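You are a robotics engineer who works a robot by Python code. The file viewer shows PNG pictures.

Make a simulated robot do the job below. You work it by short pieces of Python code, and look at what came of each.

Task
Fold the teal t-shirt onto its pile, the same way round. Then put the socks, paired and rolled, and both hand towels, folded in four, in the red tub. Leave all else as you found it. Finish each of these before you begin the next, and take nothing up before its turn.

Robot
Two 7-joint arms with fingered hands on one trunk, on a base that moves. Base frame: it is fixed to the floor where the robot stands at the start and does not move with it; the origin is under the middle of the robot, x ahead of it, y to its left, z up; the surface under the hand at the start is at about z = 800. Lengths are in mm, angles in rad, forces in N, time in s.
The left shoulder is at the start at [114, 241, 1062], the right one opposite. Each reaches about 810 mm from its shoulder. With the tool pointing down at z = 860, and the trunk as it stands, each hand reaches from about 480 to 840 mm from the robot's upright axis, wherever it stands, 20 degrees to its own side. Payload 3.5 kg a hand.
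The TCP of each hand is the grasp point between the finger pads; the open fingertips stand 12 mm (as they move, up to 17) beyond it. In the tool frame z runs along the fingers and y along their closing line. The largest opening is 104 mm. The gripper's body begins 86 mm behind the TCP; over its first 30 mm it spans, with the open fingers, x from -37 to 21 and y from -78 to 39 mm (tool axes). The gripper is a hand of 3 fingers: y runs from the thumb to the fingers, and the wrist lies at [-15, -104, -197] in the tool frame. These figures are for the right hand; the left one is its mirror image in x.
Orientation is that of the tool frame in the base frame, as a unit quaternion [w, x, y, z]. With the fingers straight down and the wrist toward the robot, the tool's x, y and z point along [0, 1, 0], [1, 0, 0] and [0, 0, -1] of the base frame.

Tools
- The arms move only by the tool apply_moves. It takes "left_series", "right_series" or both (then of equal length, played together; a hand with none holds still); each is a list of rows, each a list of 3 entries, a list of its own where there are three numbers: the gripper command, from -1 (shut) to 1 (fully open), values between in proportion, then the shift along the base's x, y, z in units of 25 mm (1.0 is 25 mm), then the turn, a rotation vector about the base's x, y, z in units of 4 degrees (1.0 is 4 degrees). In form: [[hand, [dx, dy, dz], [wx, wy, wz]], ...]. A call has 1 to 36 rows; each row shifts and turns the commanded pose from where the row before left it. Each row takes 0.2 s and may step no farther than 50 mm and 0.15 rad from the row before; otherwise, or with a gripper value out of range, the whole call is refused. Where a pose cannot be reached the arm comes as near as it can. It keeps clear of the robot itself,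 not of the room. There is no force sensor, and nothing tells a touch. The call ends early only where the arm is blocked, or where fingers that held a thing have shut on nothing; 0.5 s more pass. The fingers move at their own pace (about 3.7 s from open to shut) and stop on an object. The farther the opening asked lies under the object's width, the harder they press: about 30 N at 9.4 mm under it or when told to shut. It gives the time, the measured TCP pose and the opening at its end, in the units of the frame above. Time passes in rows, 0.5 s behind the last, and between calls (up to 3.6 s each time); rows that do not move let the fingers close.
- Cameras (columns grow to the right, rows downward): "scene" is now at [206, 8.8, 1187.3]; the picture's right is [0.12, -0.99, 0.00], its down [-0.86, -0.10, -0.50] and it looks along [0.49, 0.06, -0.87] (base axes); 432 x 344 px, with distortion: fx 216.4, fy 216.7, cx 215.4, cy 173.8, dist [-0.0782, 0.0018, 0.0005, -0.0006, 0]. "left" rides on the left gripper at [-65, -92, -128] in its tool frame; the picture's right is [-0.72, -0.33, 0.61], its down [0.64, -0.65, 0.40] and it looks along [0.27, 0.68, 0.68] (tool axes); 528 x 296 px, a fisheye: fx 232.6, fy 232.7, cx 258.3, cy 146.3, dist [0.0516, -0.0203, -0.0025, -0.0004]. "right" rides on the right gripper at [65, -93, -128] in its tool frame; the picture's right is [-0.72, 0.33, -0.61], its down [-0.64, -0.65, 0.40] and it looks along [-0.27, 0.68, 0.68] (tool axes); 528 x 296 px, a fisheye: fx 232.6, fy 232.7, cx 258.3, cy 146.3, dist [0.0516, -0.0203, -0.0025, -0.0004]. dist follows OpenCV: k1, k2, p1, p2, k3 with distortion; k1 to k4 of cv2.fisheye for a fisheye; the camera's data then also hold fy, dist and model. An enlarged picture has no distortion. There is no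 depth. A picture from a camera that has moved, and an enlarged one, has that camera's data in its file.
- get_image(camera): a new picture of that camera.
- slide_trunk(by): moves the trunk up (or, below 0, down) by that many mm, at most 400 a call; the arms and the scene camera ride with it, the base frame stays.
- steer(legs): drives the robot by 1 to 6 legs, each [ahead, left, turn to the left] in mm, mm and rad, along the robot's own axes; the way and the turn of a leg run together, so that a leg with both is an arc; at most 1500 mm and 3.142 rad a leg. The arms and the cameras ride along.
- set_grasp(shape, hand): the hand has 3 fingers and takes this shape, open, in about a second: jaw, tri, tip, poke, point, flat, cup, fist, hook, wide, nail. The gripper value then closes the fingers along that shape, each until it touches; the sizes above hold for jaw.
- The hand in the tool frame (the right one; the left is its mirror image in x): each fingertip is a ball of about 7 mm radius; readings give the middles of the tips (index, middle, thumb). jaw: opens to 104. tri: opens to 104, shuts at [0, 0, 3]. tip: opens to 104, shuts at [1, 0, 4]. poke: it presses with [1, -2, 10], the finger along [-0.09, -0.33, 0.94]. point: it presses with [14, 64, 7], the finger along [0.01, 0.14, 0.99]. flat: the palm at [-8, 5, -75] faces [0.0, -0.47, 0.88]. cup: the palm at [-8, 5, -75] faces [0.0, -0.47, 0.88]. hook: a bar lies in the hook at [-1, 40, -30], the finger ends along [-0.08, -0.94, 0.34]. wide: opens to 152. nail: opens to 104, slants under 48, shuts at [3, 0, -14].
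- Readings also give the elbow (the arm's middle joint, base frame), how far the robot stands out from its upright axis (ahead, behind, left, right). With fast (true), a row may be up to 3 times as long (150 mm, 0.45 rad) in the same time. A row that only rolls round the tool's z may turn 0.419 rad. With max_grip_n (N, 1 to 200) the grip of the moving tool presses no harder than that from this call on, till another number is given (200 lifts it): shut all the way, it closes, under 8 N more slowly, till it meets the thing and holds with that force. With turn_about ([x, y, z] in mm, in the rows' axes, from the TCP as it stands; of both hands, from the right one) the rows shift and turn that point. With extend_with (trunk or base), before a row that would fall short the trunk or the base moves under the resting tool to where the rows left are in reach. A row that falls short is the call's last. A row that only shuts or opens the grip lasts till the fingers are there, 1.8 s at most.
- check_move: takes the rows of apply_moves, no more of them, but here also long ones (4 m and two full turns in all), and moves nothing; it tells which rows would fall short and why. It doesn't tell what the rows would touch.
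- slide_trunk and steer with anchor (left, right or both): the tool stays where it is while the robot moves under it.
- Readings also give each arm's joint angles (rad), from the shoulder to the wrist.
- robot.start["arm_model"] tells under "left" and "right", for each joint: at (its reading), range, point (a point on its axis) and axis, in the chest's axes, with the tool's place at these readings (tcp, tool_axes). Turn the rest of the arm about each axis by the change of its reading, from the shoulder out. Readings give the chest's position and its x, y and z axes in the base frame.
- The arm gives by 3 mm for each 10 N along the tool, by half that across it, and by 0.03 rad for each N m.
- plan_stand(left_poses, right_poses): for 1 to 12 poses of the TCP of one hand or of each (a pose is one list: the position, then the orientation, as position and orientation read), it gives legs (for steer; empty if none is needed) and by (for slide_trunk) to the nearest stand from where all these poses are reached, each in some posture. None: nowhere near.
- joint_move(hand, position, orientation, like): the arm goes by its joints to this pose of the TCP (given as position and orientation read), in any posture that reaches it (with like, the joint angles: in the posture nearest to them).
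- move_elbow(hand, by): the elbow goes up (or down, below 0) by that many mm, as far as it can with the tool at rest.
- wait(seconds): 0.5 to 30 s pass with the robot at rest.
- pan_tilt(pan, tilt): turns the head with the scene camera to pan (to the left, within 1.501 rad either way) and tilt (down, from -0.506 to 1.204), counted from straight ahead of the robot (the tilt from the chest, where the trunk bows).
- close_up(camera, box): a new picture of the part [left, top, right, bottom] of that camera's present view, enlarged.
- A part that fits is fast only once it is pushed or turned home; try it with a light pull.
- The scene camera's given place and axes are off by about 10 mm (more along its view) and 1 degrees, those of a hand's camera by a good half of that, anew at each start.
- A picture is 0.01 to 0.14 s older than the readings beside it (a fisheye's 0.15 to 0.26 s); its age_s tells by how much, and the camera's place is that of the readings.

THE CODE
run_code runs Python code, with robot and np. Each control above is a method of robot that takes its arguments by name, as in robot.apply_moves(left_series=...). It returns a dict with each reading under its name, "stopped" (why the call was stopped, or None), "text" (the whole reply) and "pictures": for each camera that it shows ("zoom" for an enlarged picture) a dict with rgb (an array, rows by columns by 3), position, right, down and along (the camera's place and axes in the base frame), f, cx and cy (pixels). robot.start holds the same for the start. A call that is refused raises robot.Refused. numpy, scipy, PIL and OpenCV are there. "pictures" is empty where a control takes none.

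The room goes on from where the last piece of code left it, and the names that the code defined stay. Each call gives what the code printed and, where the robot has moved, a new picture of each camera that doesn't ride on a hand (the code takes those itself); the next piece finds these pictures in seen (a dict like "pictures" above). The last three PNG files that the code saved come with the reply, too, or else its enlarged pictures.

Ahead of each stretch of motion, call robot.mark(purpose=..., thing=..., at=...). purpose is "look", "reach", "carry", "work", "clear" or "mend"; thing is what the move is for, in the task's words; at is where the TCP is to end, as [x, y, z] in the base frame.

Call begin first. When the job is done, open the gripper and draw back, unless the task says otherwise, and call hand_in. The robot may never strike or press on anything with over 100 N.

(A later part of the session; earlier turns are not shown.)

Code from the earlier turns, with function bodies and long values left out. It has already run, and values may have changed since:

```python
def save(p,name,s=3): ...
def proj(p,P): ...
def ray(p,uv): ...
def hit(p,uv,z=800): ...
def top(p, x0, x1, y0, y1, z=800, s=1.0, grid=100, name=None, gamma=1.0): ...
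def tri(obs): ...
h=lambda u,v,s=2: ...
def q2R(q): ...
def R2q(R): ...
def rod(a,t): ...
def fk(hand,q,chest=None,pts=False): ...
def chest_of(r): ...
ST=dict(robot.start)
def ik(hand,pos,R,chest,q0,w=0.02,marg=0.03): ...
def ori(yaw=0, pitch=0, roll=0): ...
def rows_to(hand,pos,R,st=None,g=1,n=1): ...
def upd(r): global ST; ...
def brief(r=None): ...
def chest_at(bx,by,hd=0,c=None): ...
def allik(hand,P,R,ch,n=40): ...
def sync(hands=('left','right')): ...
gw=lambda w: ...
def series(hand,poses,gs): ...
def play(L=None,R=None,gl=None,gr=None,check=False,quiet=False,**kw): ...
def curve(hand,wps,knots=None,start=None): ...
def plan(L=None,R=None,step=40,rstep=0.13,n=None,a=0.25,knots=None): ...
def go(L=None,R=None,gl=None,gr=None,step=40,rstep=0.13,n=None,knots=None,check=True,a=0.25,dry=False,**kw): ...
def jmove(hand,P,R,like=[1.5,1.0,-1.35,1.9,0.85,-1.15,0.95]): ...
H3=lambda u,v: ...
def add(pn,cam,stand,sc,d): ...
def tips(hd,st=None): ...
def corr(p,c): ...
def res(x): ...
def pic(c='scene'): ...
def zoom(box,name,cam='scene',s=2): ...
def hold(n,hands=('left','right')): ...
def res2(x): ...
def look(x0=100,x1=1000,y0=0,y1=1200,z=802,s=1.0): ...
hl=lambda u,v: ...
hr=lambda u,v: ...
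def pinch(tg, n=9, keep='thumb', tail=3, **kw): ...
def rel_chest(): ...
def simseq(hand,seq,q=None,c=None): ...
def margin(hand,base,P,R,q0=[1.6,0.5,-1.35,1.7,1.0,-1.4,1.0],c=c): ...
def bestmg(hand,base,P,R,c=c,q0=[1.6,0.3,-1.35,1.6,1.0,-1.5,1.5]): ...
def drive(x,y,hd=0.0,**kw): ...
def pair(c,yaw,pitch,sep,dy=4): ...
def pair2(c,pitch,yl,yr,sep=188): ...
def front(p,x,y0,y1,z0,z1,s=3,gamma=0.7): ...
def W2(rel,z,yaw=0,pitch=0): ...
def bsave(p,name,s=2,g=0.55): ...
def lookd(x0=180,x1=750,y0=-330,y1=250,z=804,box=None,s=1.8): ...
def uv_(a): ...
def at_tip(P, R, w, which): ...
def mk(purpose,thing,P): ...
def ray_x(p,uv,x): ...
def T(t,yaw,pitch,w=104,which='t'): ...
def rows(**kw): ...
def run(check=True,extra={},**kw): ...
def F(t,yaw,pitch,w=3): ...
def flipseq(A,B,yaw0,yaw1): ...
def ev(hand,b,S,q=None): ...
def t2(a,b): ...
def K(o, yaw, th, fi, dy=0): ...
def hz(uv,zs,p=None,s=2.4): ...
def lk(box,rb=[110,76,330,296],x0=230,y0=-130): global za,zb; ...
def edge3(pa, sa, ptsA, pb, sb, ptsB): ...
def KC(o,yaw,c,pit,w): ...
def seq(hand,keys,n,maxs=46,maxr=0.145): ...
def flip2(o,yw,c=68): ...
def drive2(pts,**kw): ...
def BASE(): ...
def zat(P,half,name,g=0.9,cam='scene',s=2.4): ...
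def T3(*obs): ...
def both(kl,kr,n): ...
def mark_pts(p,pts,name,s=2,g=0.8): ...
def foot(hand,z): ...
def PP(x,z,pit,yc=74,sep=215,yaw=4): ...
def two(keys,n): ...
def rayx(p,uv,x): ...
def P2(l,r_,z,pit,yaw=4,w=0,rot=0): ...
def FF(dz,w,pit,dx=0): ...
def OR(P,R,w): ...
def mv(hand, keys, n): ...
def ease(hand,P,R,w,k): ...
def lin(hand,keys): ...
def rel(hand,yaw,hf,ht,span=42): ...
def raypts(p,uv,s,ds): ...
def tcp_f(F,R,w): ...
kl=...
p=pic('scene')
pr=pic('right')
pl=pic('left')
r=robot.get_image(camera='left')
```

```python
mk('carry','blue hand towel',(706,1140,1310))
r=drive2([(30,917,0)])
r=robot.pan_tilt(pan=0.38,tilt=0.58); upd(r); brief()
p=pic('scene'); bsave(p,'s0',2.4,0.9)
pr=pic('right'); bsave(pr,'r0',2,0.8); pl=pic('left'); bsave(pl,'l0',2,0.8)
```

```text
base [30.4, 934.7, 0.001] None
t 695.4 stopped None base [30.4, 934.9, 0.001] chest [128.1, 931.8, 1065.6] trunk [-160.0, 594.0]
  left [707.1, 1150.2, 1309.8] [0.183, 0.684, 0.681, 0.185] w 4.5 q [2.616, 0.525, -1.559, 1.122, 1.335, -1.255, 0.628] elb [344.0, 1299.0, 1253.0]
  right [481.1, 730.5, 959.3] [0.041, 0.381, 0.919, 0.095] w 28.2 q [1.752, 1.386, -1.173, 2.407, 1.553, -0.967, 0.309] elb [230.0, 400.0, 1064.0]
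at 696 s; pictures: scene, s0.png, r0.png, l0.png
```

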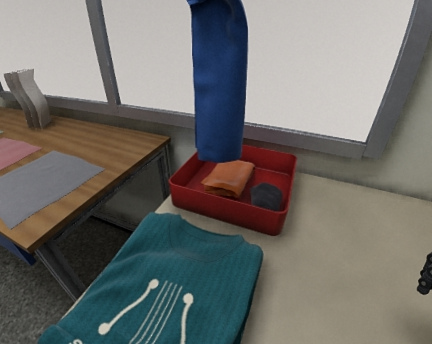

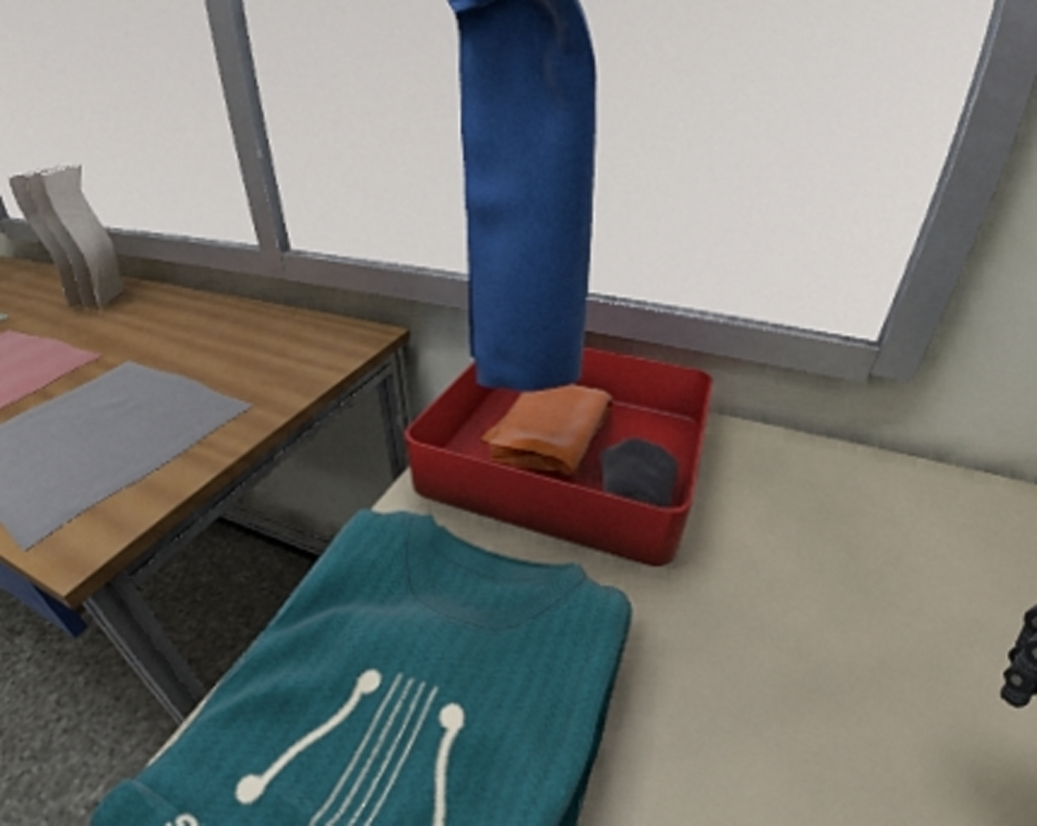

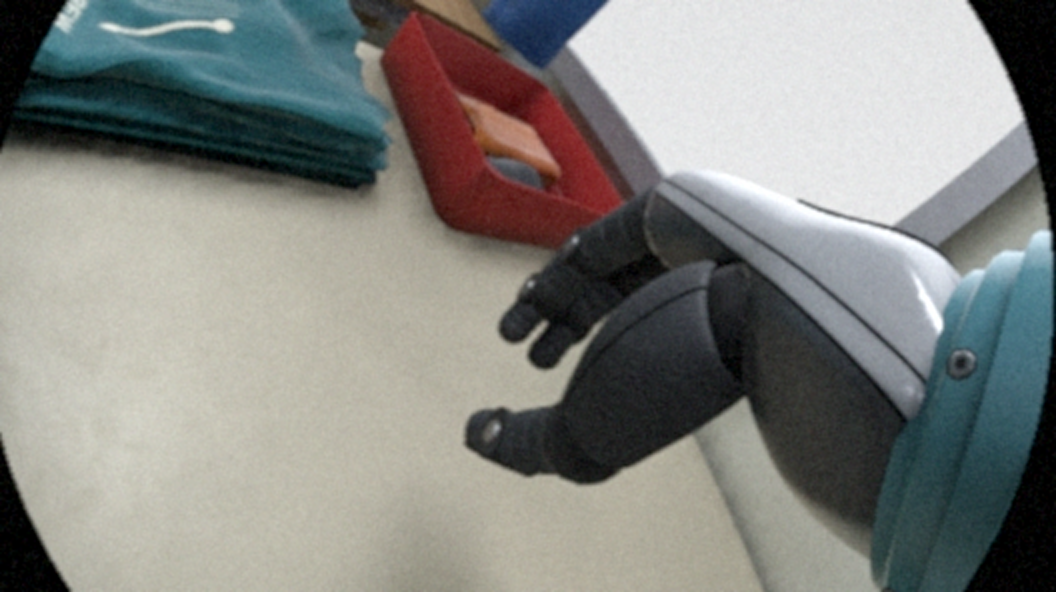

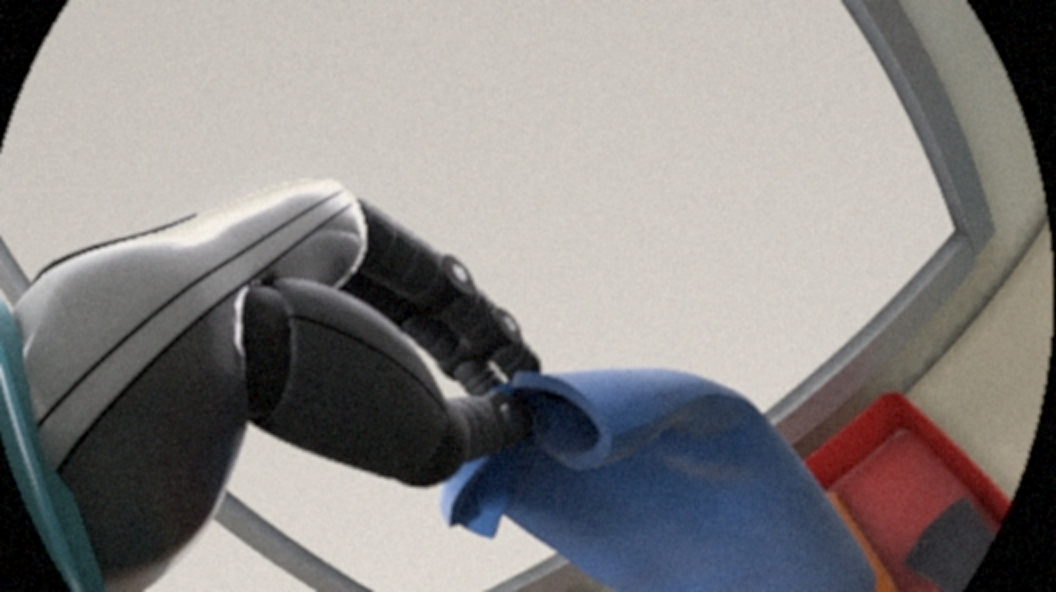

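```python
zs=zoom([160,118,305,234],'z0',s=1); bsave(zs,'s0',2.4,0.75)
zr=zoom([200,0,330,130],'z0',cam='right',s=1); bsave(zr,'r0',2,0.7)
top(p,560,1020,880,1340,z=886,s=2,name='t0',grid=50,gamma=0.8)
```

```text
at 699 s; pictures: z0.png, r0.png, t0.png
```

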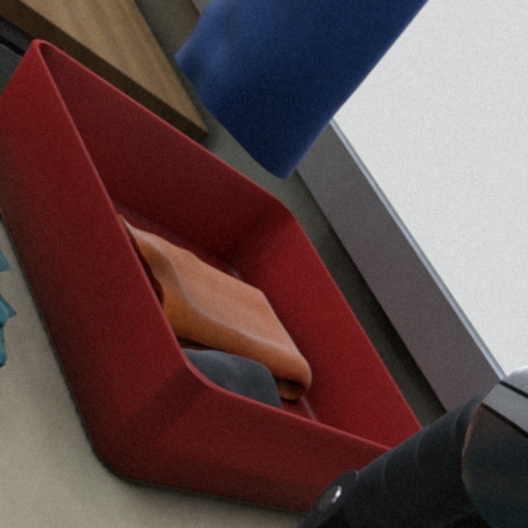

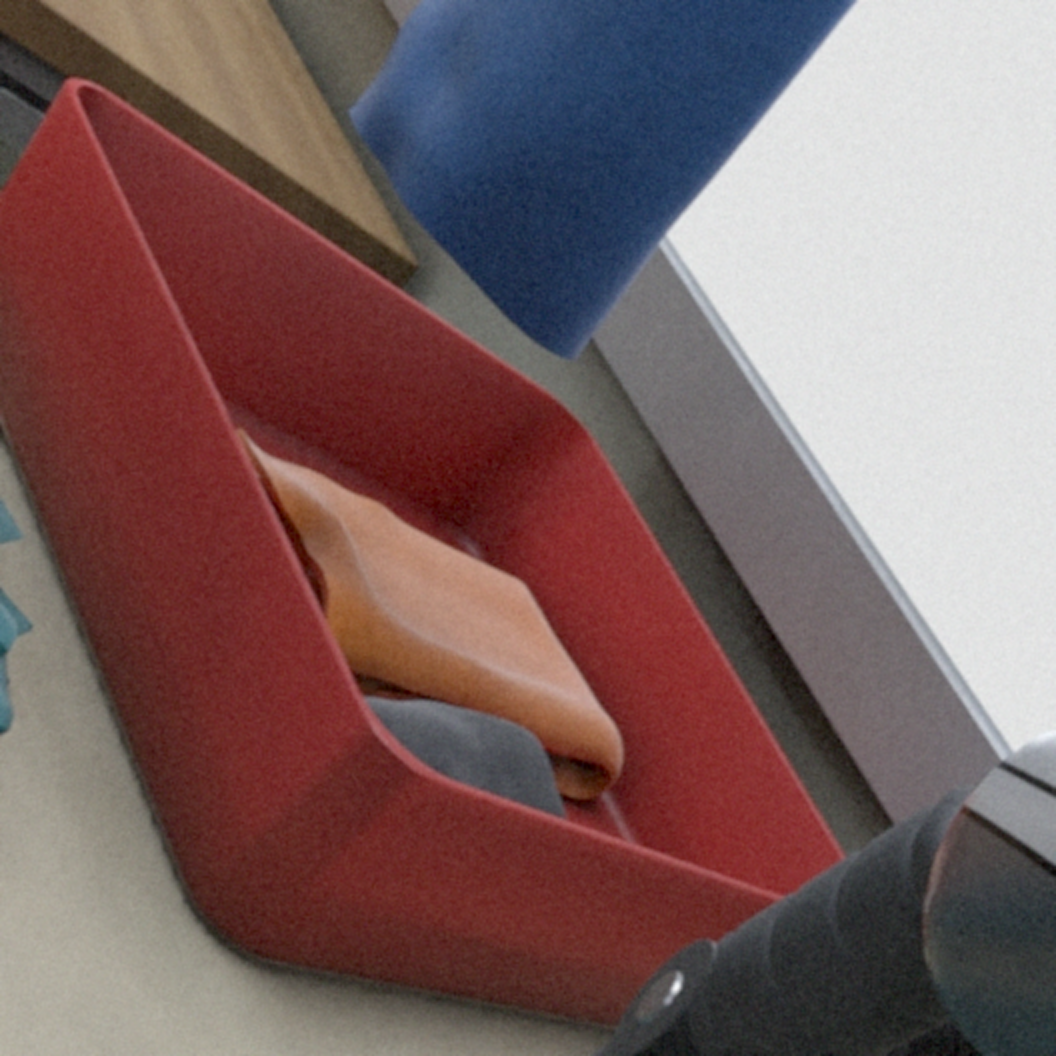

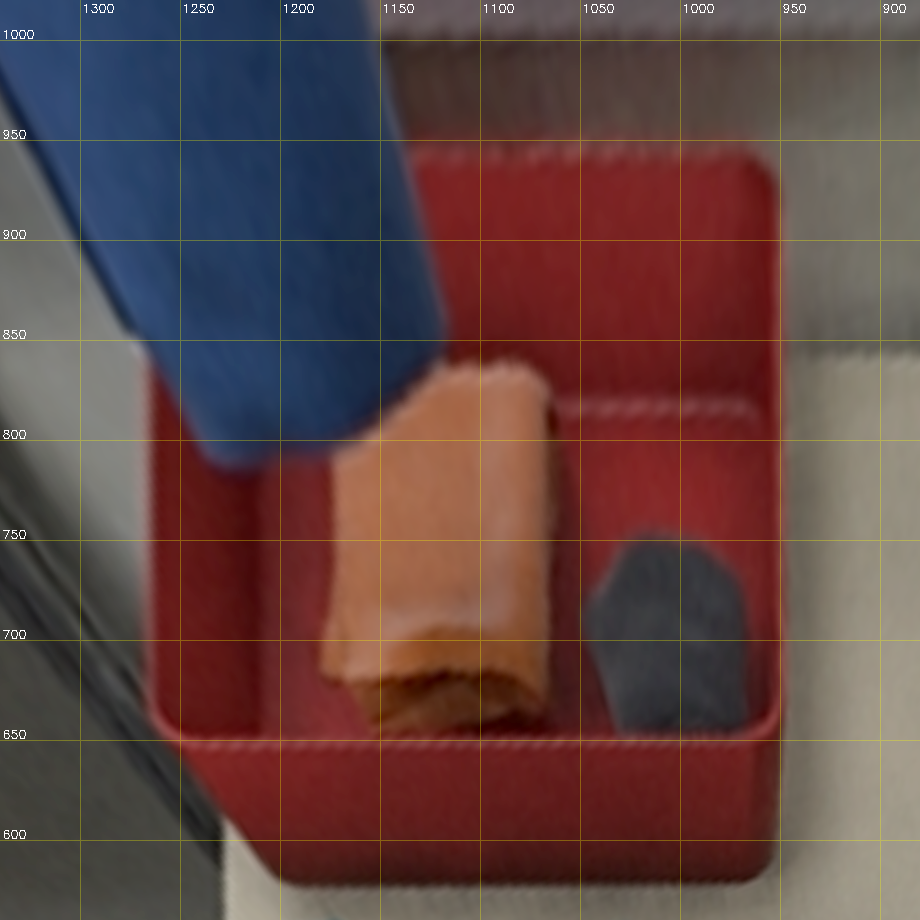

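View /workdir/runs/start0/s0.png

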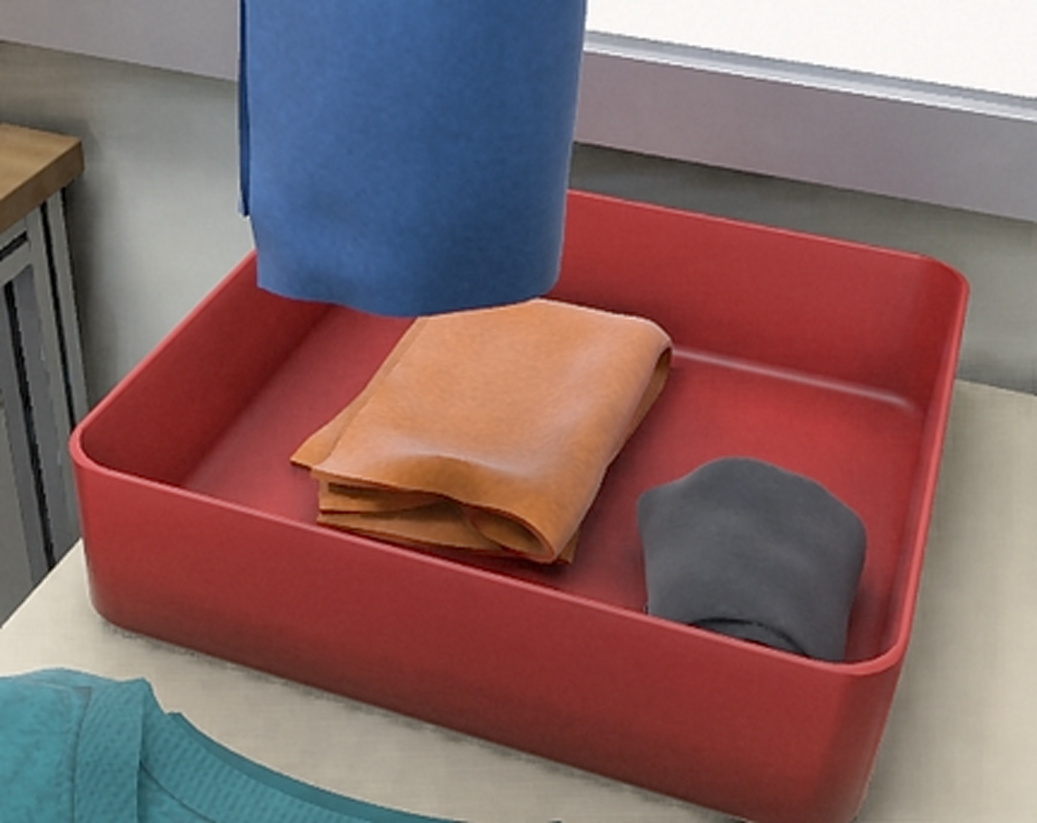

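```python
T3((zs,2.4,(258,285)),(zr,2,(353,115)))
print('lower edge'); edge3(zs,2.4,[(300,298),(400,316),(470,312),(530,301),(556,280)],zr,2,[(353,115),(410,205),(470,272),(535,340),(572,357),(590,335)])
print('orange'); T3((zs,2.4,(291,459)),(zr,2,(240,430)))
T3((zs,2.4,(668,345)),(zr,2,(620,750)))
print(hit(zs,np.array([[312,468],[555,560],[430,318],[660,325],[480,400]])/2.4,832))
print(hit(zs,np.array([[318,520],[570,562]])/2.4,808))
# far-layer corner, assuming the same height as the near corner
print([hit(zs,np.array([[243,215]])/2.4,z)[0] for z in (950,958,965)])
print(hit(zr,np.array([[620,755]])/2,830))
```

```text
[ 713.7 1203.9  941.2] [1.3 1.3]
lower edge
(300, 298) [ 699.5 1180.1  947.5] 0.1
(400, 316) [ 701.9 1141.2  947.8] 0.1
(470, 312) [ 713.9 1118.5  948.5] 0.1
(530, 301) [ 728.3 1100.3  949.4] 0.0
(556, 280) [ 745.  1095.7  950.3] 0.1
orange
[ 762.6 1216.8  820.1] [1.6 1.6]
[ 901.1 1076.   837.6] [3.3 3.3]
[[ 743.76021958 1198.10426925  832.        ]
 [ 726.68805987 1081.43099378  832.        ]
 [ 881.0021577  1195.60990118  832.        ]
 [ 920.84559676 1086.20107909  832.        ]
 [ 822.18991979 1147.75155382  832.        ]]
[[ 738.59818355 1193.29864669  808.        ]
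 [ 755.23246627 1081.73976072  808.        ]]
[array([ 745.23354643, 1226.69298285,  950.        ]), array([ 731.86001082, 1219.48045321,  958.        ]), array([ 720.15816716, 1213.16948977,  965.        ])]
[[ 924.97754832 1088.29639844  830.        ]]
at 699 s; pictures: none, as the robot has not moved
```

```python
path=[(705,1146,1285),(702,1142,1255),(700,1140,1232),(699,1140,1222),(699,1140,1220),(746,1140,1210),(791,1140,1192),(830,1140,1164),(860,1140,1126),(877,1140,1082),(883,1140,1040),(880,1140,1018)]
kl=[(P,-2,30) for P in path]
mk('carry','blue hand towel',path[-1])
r=run(left=lin('left',kl))
zs=zoom([160,100,305,216],'z0',s=1); bsave(zs,'s0',2.4,0.75)
zr=zoom([200,0,330,130],'z0',cam='right',s=1); bsave(zr,'r0',2,0.7)
pl=pic('left'); bsave(pl,'l0',2,0.8)
```

```text
left err [-0.6 -0.7 -0.4] w 4.5 [[-6.7, 7.8, 3.1], [9.3, 10.2, 4.0], [4.3, -5.8, 1.5]] None
at 703 s; pictures: scene, z0.png, r0.png, l0.png
```

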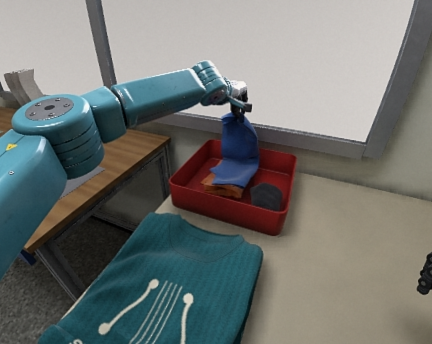

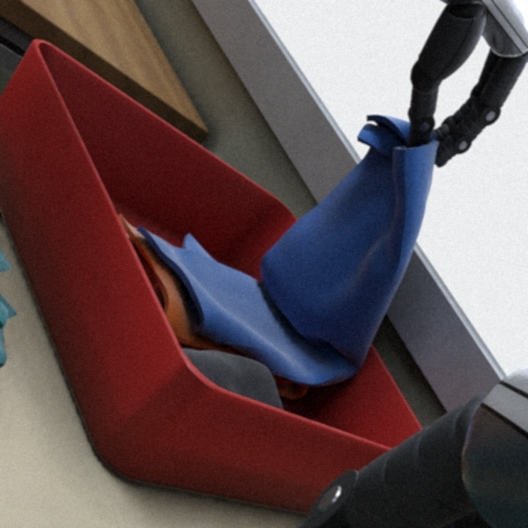

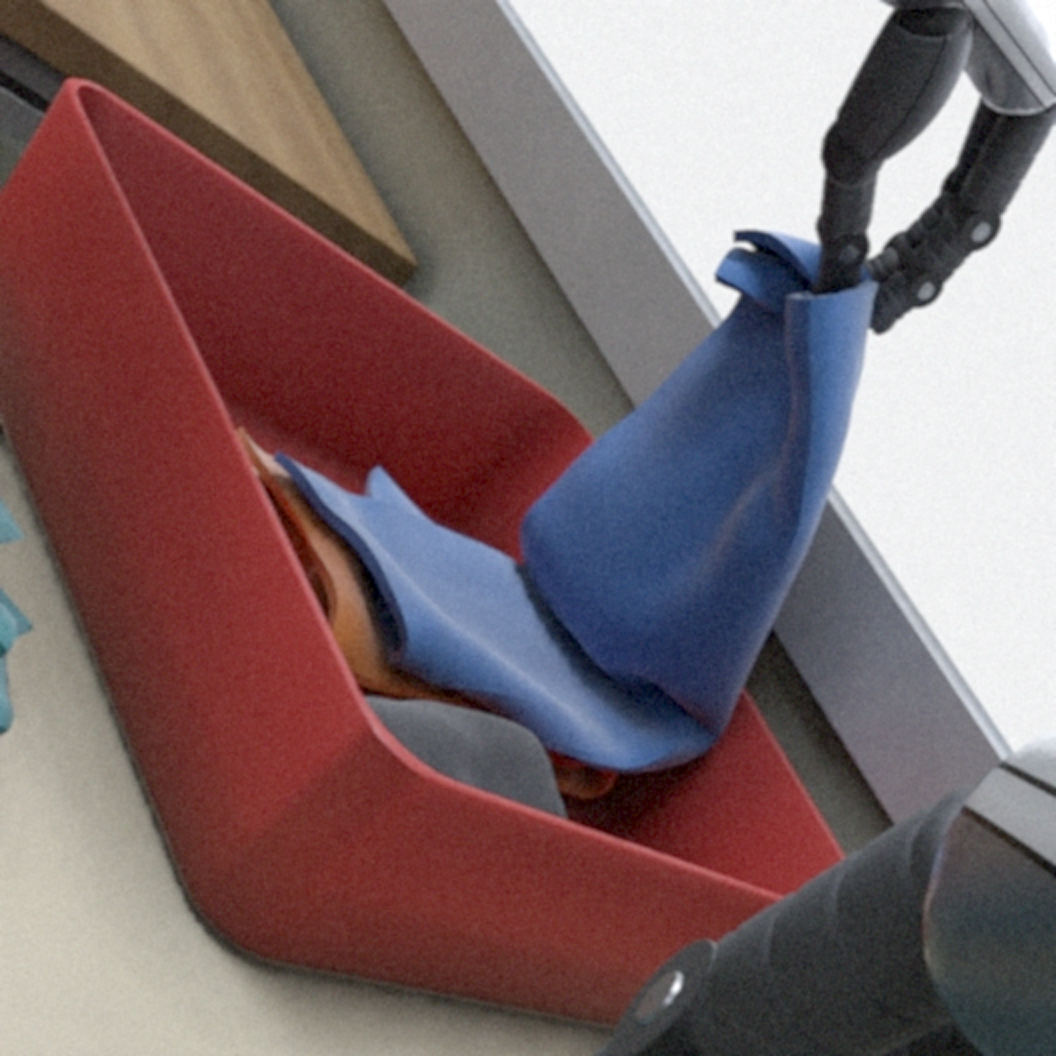

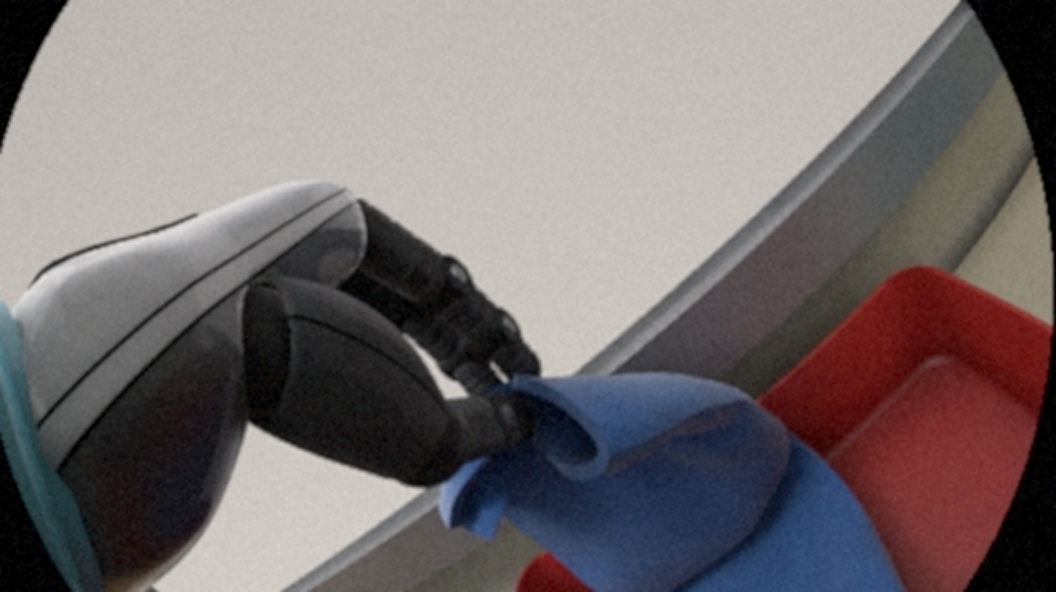

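View /workdir/runs/start0/s0.png

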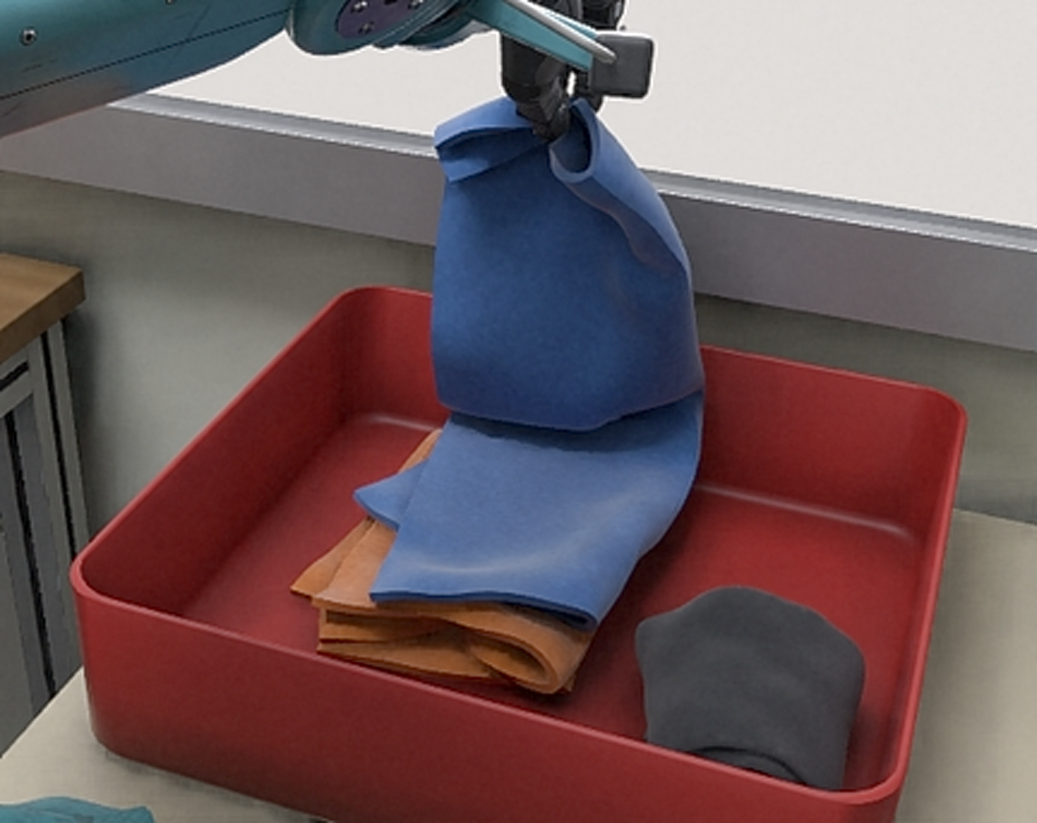

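```python
a=T3((zs,2.4,(372,597)),(zr,2,(277,457)))
b=T3((zs,2.4,(355,495)),(zr,2,(378,466)))
c=T3((zs,2.4,(595,622)),(zr,2,(398,655)))
d=T3((zs,2.4,(703,392)),(zr,2,(725,735)))
e=T3((zs,2.4,(437,385)),(zr,2,(523,535)))
print(np.linalg.norm(a-b),np.linalg.norm(a-c),np.linalg.norm(b-c))
zl=zoom([330,150,476,296],'z0',cam='left',s=1); bsave(zl,'l0',2,0.7)
z2=zoom([195,140,265,196],'z0',s=1); bsave(z2,'s1',2.4,0.7)
```

```text
[ 746.8 1170.1  839.6] [1.1 1.1]
[ 822.7 1210.5  837. ] [2.3 2.3]
[ 765.9 1076.2  839.5] [0.2 0.2]
[ 936.6 1069.4  867.8] [4. 4.]
[ 914.8 1206.   846.4] [2.2 2.2]
86.02168331298813 95.82290957803345 145.83888370390113
at 703 s; pictures: l0.png, z0.png, s1.png
```

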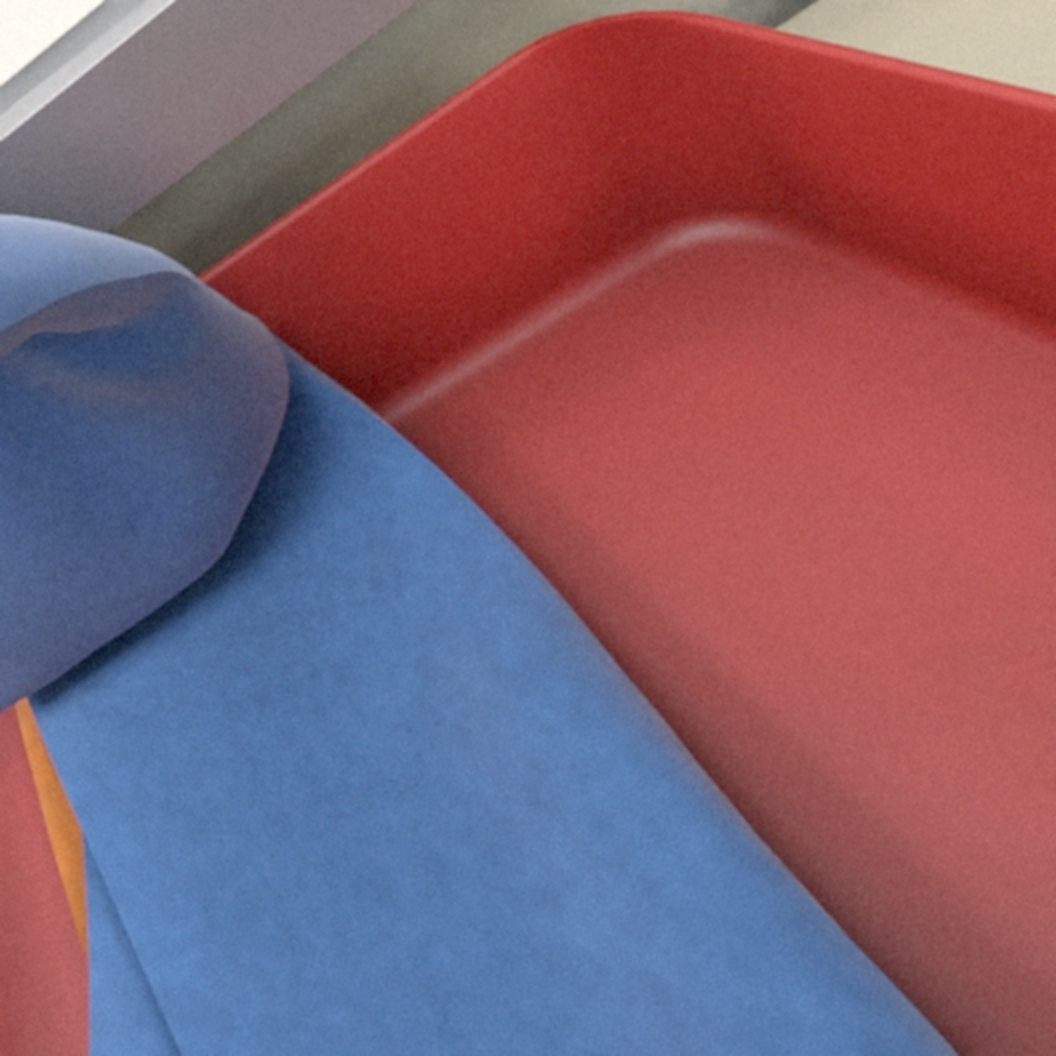

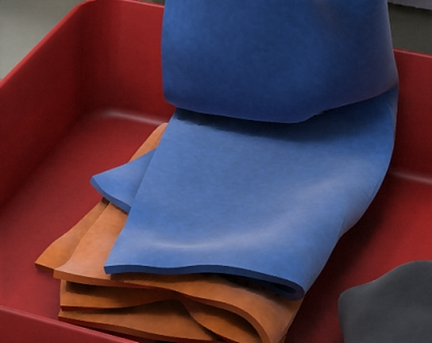

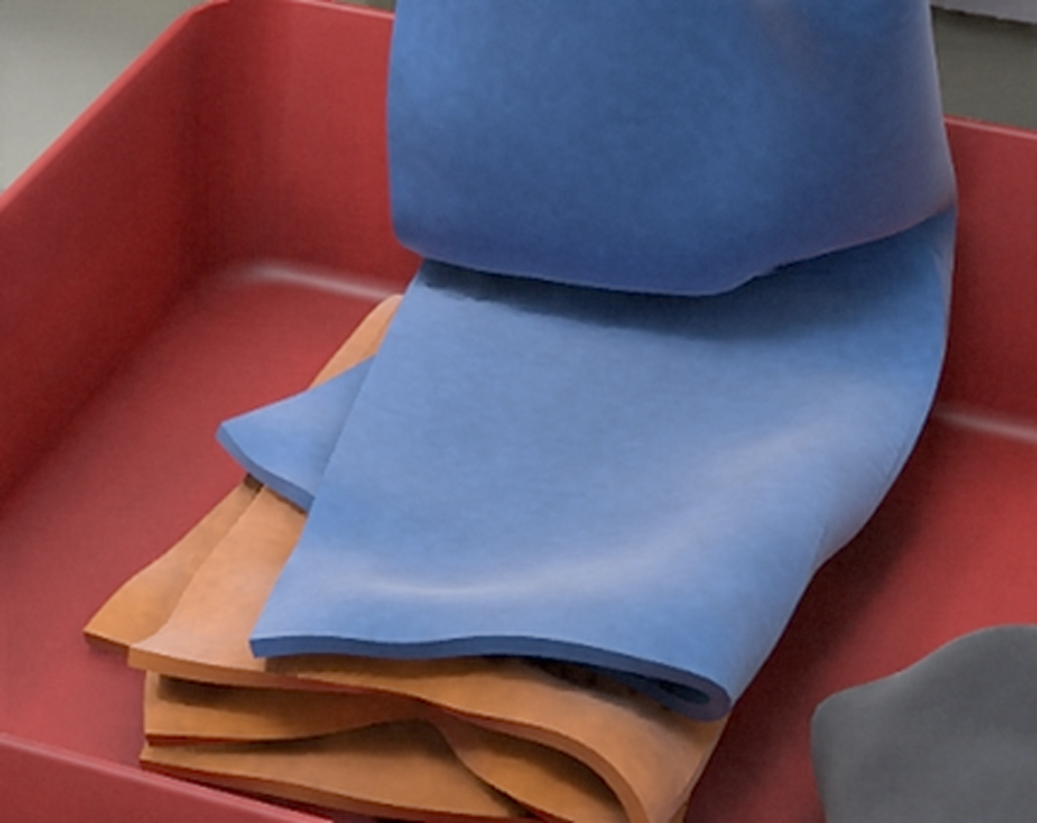

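```python
path=[(866,1142,1058),(845,1144,1098),(820,1146,1136),(792,1147,1170),(765,1148,1200),(745,1148,1222),(733,1148,1236),(728,1148,1242)]
mk('mend','blue hand towel',path[-1])
r=run(left=lin('left',[(P,-2,30) for P in path]))
pl=pic('left'); bsave(pl,'l0',2,0.8)
```

```text
left err [-0.1 -0.2  0.2] w 4.5 [[-6.7, 7.8, 3.1], [9.3, 10.2, 4.0], [4.1, -6.0, 0.9]] None
at 705 s; pictures: scene, l0.png
```

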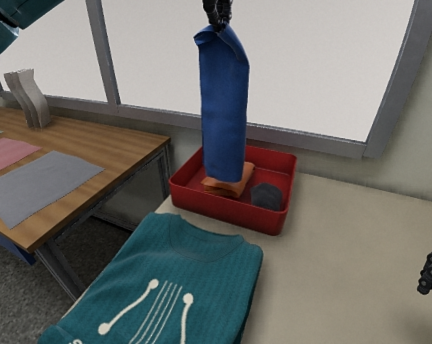

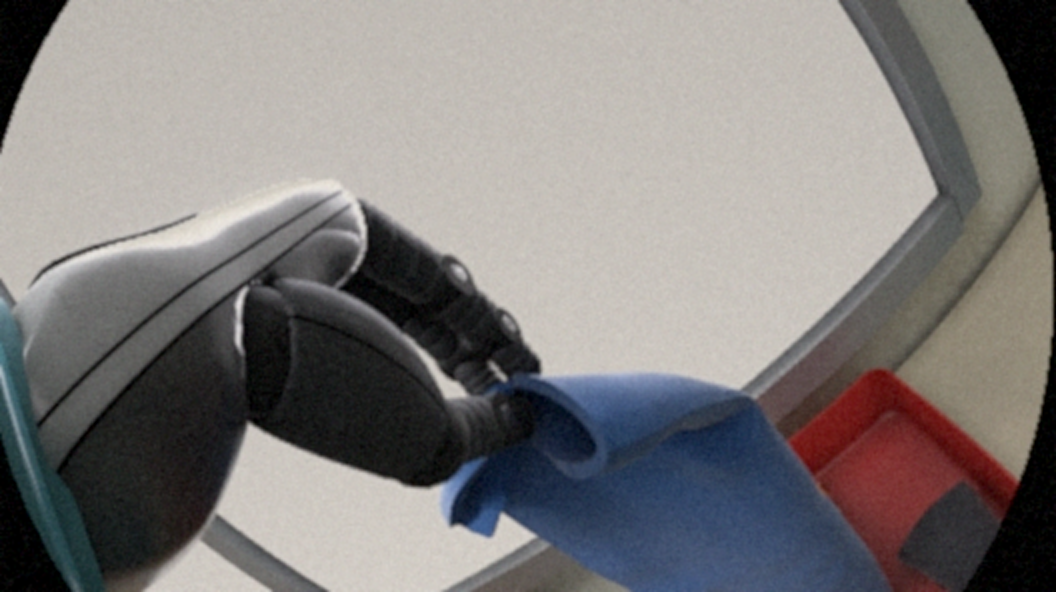

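```python
zs=zoom([180,125,275,201],'z0',s=1); bsave(zs,'s0',2.4,0.75)
zr=zoom([210,10,310,110],'z0',cam='right',s=0); bsave(zr,'r0',2,0.7)
p=pic('scene'); bsave(p,'s1',2.4,0.8)
```

```text
at 709 s; pictures: s0.png, r0.png, s1.png
```

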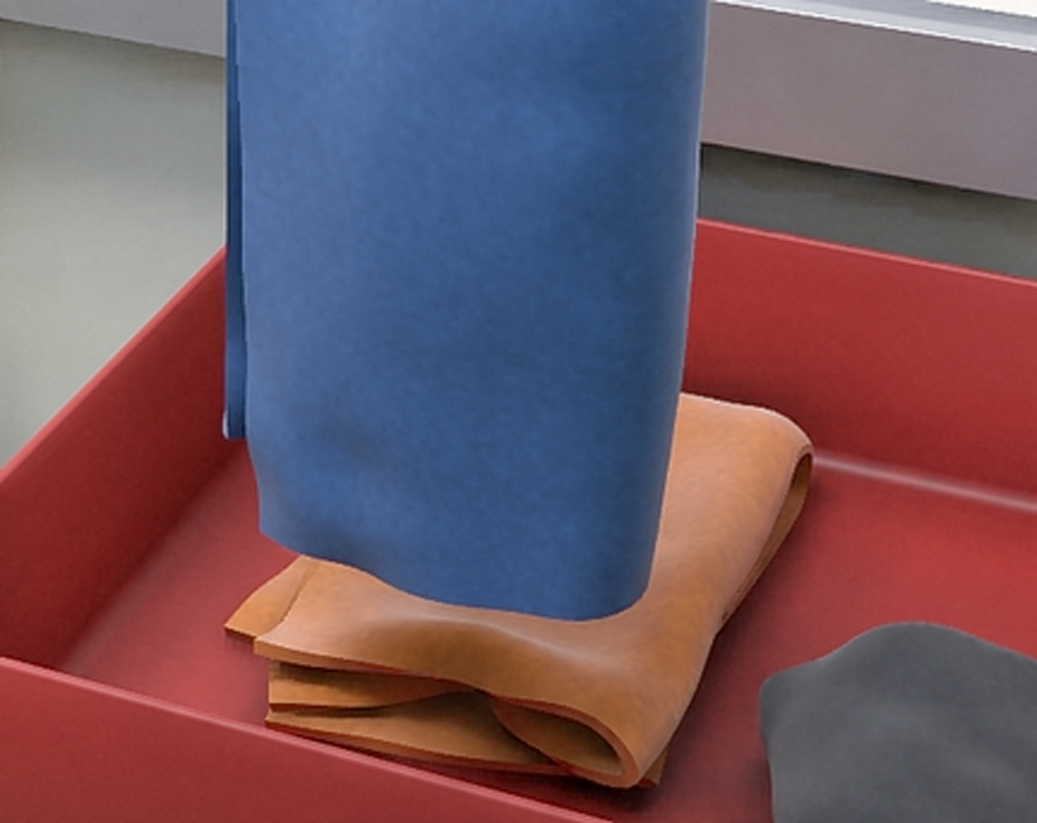

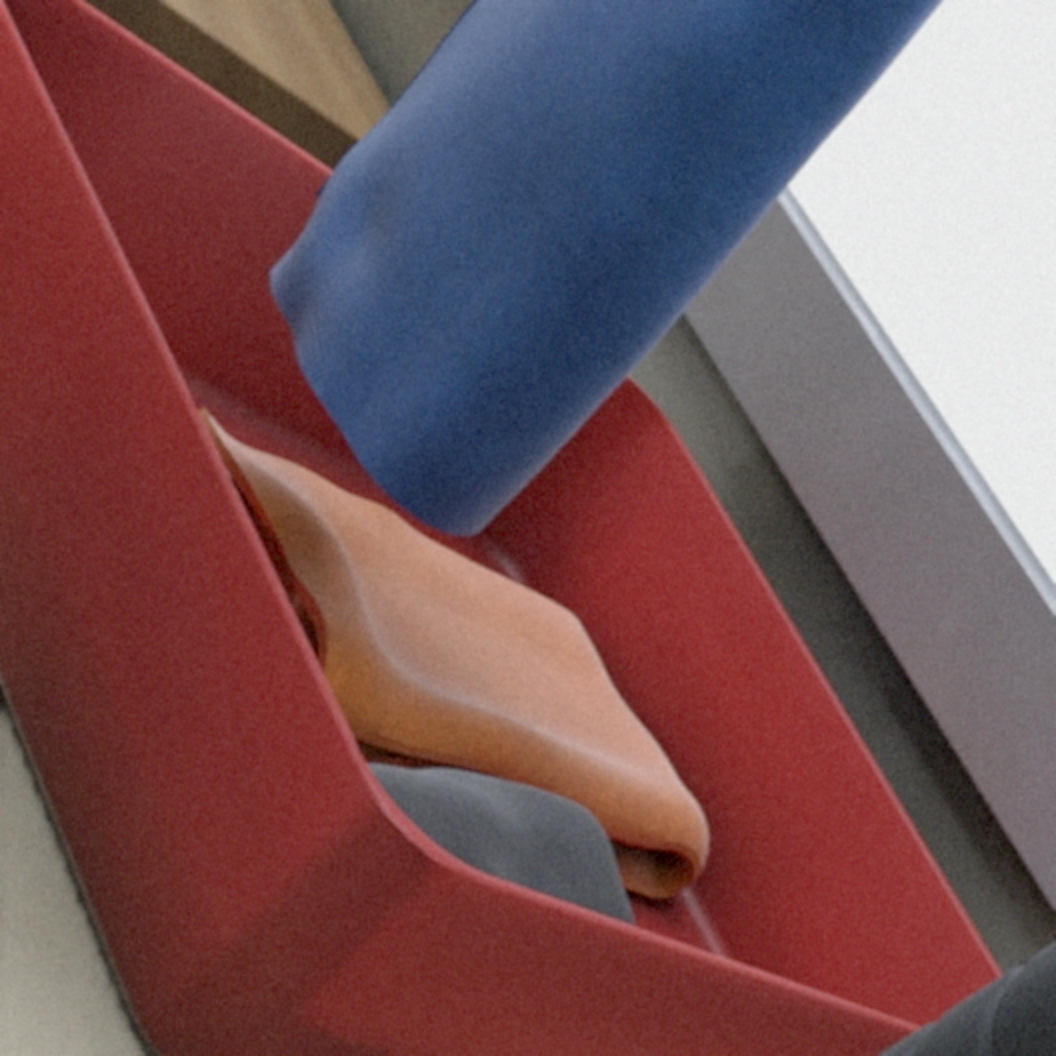

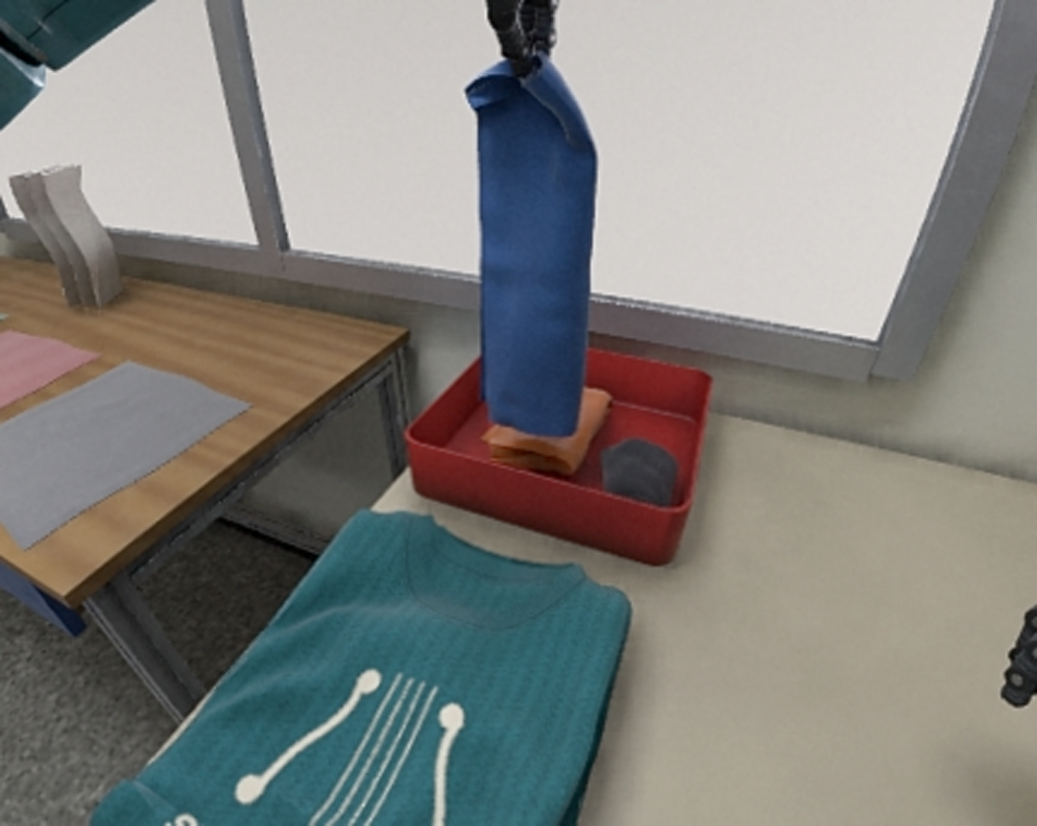

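```python
T3((zs,2.4,(260,528)),(zr,2,(273,272)))
print('lower edge'); edge3(zs,2.4,[(330,562),(410,595),(480,608),(570,620),(625,610),(645,592)],zr,2,[(273,272),(298,355),(340,432),(400,502),(450,533),(478,533),(500,510)])
for z in (870,878,886,894,902): print(hit(zs,np.array([[232,437]])/2.4,z)[0])
print('orange ridge'); edge3(zs,2.4,[(300,645),(400,630),(480,630),(560,655)],zr,2,[(225,432),(290,487),(340,550),(365,620),(395,665)])
print('orange edge'); edge3(zs,2.4,[(260,645),(400,675),(480,688),(560,705),(620,745)],zr,2,[(232,462),(265,510),(290,570),(315,605),(326,650)])
print(proj(zr,np.array([[775,1222,885],[760,1212,890.]]))*2)
```

```text
[ 735.6 1192.8  876.9] [0.1 0.1]
lower edge
(330, 562) [ 722.5 1166.5  881.7] 0.0
(410, 595) [ 716.5 1141.6  882.1] 0.1
(480, 608) [ 720.6 1124.   880.3] 0.1
(570, 620) [ 721.7 1100.2  882.9] 0.0
(625, 610) [ 729.7 1088.4  883.8] 0.1
(645, 592) [ 738.6 1085.8  884.4] 0.0
[ 783.98190765 1224.21155429  870.        ]
[ 772.68212051 1218.62798755  878.        ]
[ 761.38233336 1213.04442081  886.        ]
[ 750.08254621 1207.46085407  894.        ]
[ 738.78275907 1201.87728733  902.        ]
orange ridge
(300, 645) [ 748.3 1186.2  831.9] 1.6
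(400, 630) [ 752.3 1158.   841.2] 0.1
(480, 630) [ 758.  1136.4  843.6] 0.0
(560, 655) [ 750.8 1110.7  847.8] 0.0
orange edge
(260, 645) [ 771.8 1208.2  812.2] 4.8
(400, 675) [ 733.5 1150.5  841. ] 0.1
(480, 688) [ 738.1 1128.9  839.9] 0.0
(560, 705) [ 739.3 1106.4  840.3] 0.0
(620, 745) [ 711.4 1081.8  855.9] 0.0
[[355.92152971 245.38778408]
 [341.92983531 229.33025019]]
at 709 s; pictures: none, as the robot has not moved
```

```python
path=[(731,1148,1226),(733,1148,1212),(733,1148,1206),(766,1148,1180),(798,1148,1150),(828,1148,1118),(855,1148,1082),(875,1148,1045),(883,1148,1022)]
mk('carry','blue hand towel',path[-1])
r=run(left=lin('left',[(P,-2,30) for P in path]))
zs=zoom([180,125,275,201],'z0',s=0); bsave(zs,'s0',2.4,0.75)
zr=zoom([210,10,310,110],'z0',cam='right',s=0); bsave(zr,'r0',2,0.7)
```

```text
left err [-0.4 -0.2  0.1] w 4.5 [[-6.7, 7.8, 3.1], [9.3, 10.2, 4.0], [3.8, -6.4, 1.3]] None
at 712 s; pictures: scene, s0.png, r0.png
```

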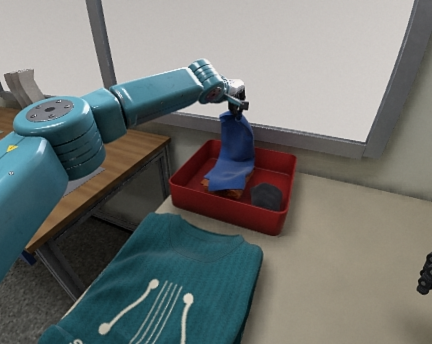

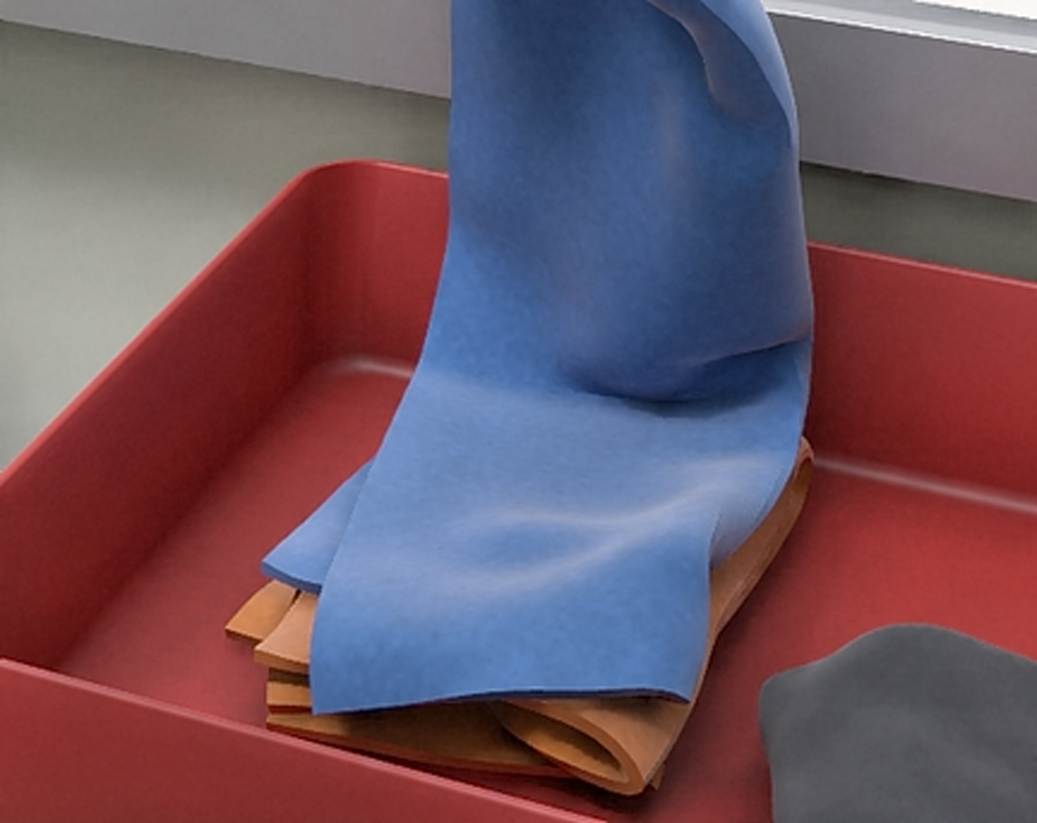

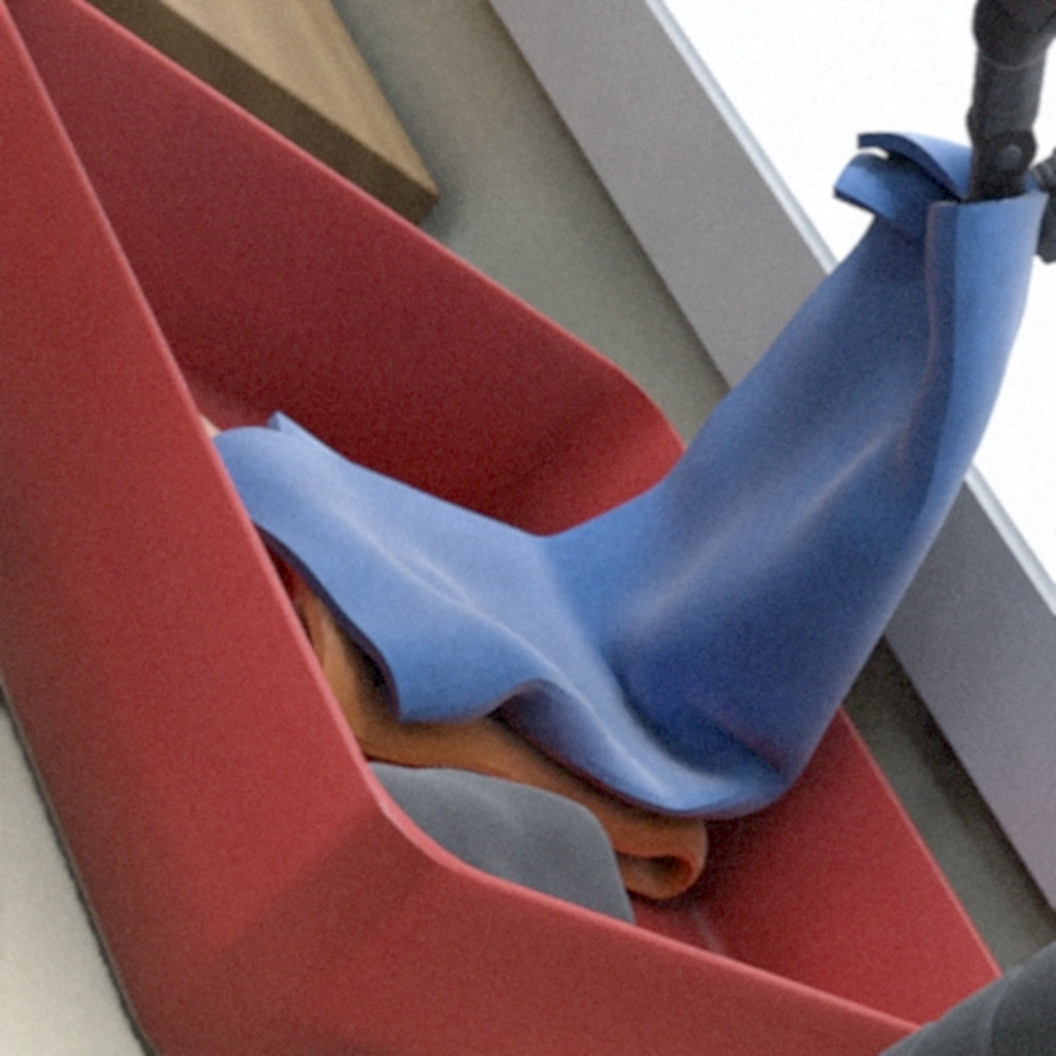

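```python
b=T3((zs,2.4,(263,565)),(zr,2,(278,413)))
c=T3((zs,2.4,(690,698)),(zr,2,(400,716)))
d=T3((zs,2.4,(808,342)),(zr,2,(790,780)))
for z in (822,830,838): print(hit(zs,np.array([[315,712]])/2.4,z)[0])
edge3(zs,2.4,[(400,706),(470,695),(560,687),(650,688)],zr,2,[(255,525),(310,572),(350,620),(385,660),(400,700)])
edge3(zs,2.4,[(312,660),(325,580),(372,462),(415,375),(445,260)],zr,2,[(215,437),(240,427),(290,430),(350,465),(440,500),(540,537),(600,520),(665,485),(730,390)])
zl=zoom([330,150,476,296],'z0',cam='left',s=0); bsave(zl,'l0',2,0.7)
```

```text
[ 780.4 1212.6  832.3] [1.8 1.8]
[ 763.8 1076.6  835.1] [0.4 0.4]
[ 924.3 1084.6  863. ] [2.8 2.8]
[ 731.89542409 1175.45298067  822.        ]
[ 722.93000989 1171.47388391  830.        ]
[ 713.9645957  1167.49478715  838.        ]
(400, 706) [ 746.7 1153.4  825.1] 4.5
(470, 695) [ 737.2 1131.6  837.8] 0.1
(560, 687) [ 744.2 1108.3  842.8] 0.1
(650, 688) [ 749.5 1084.8  846. ] 0.1
(312, 660) [ 742.7 1180.6  832.1] 0.8
(325, 580) [ 766.5 1187.4  841.2] 0.1
(372, 462) [ 833.8 1200.5  838.3] 0.1
(415, 375) [ 884.5 1206.1  841. ] 0.2
(445, 260) [ 919.7 1209.8  865.7] 0.0
at 712 s; pictures: l0.png
```

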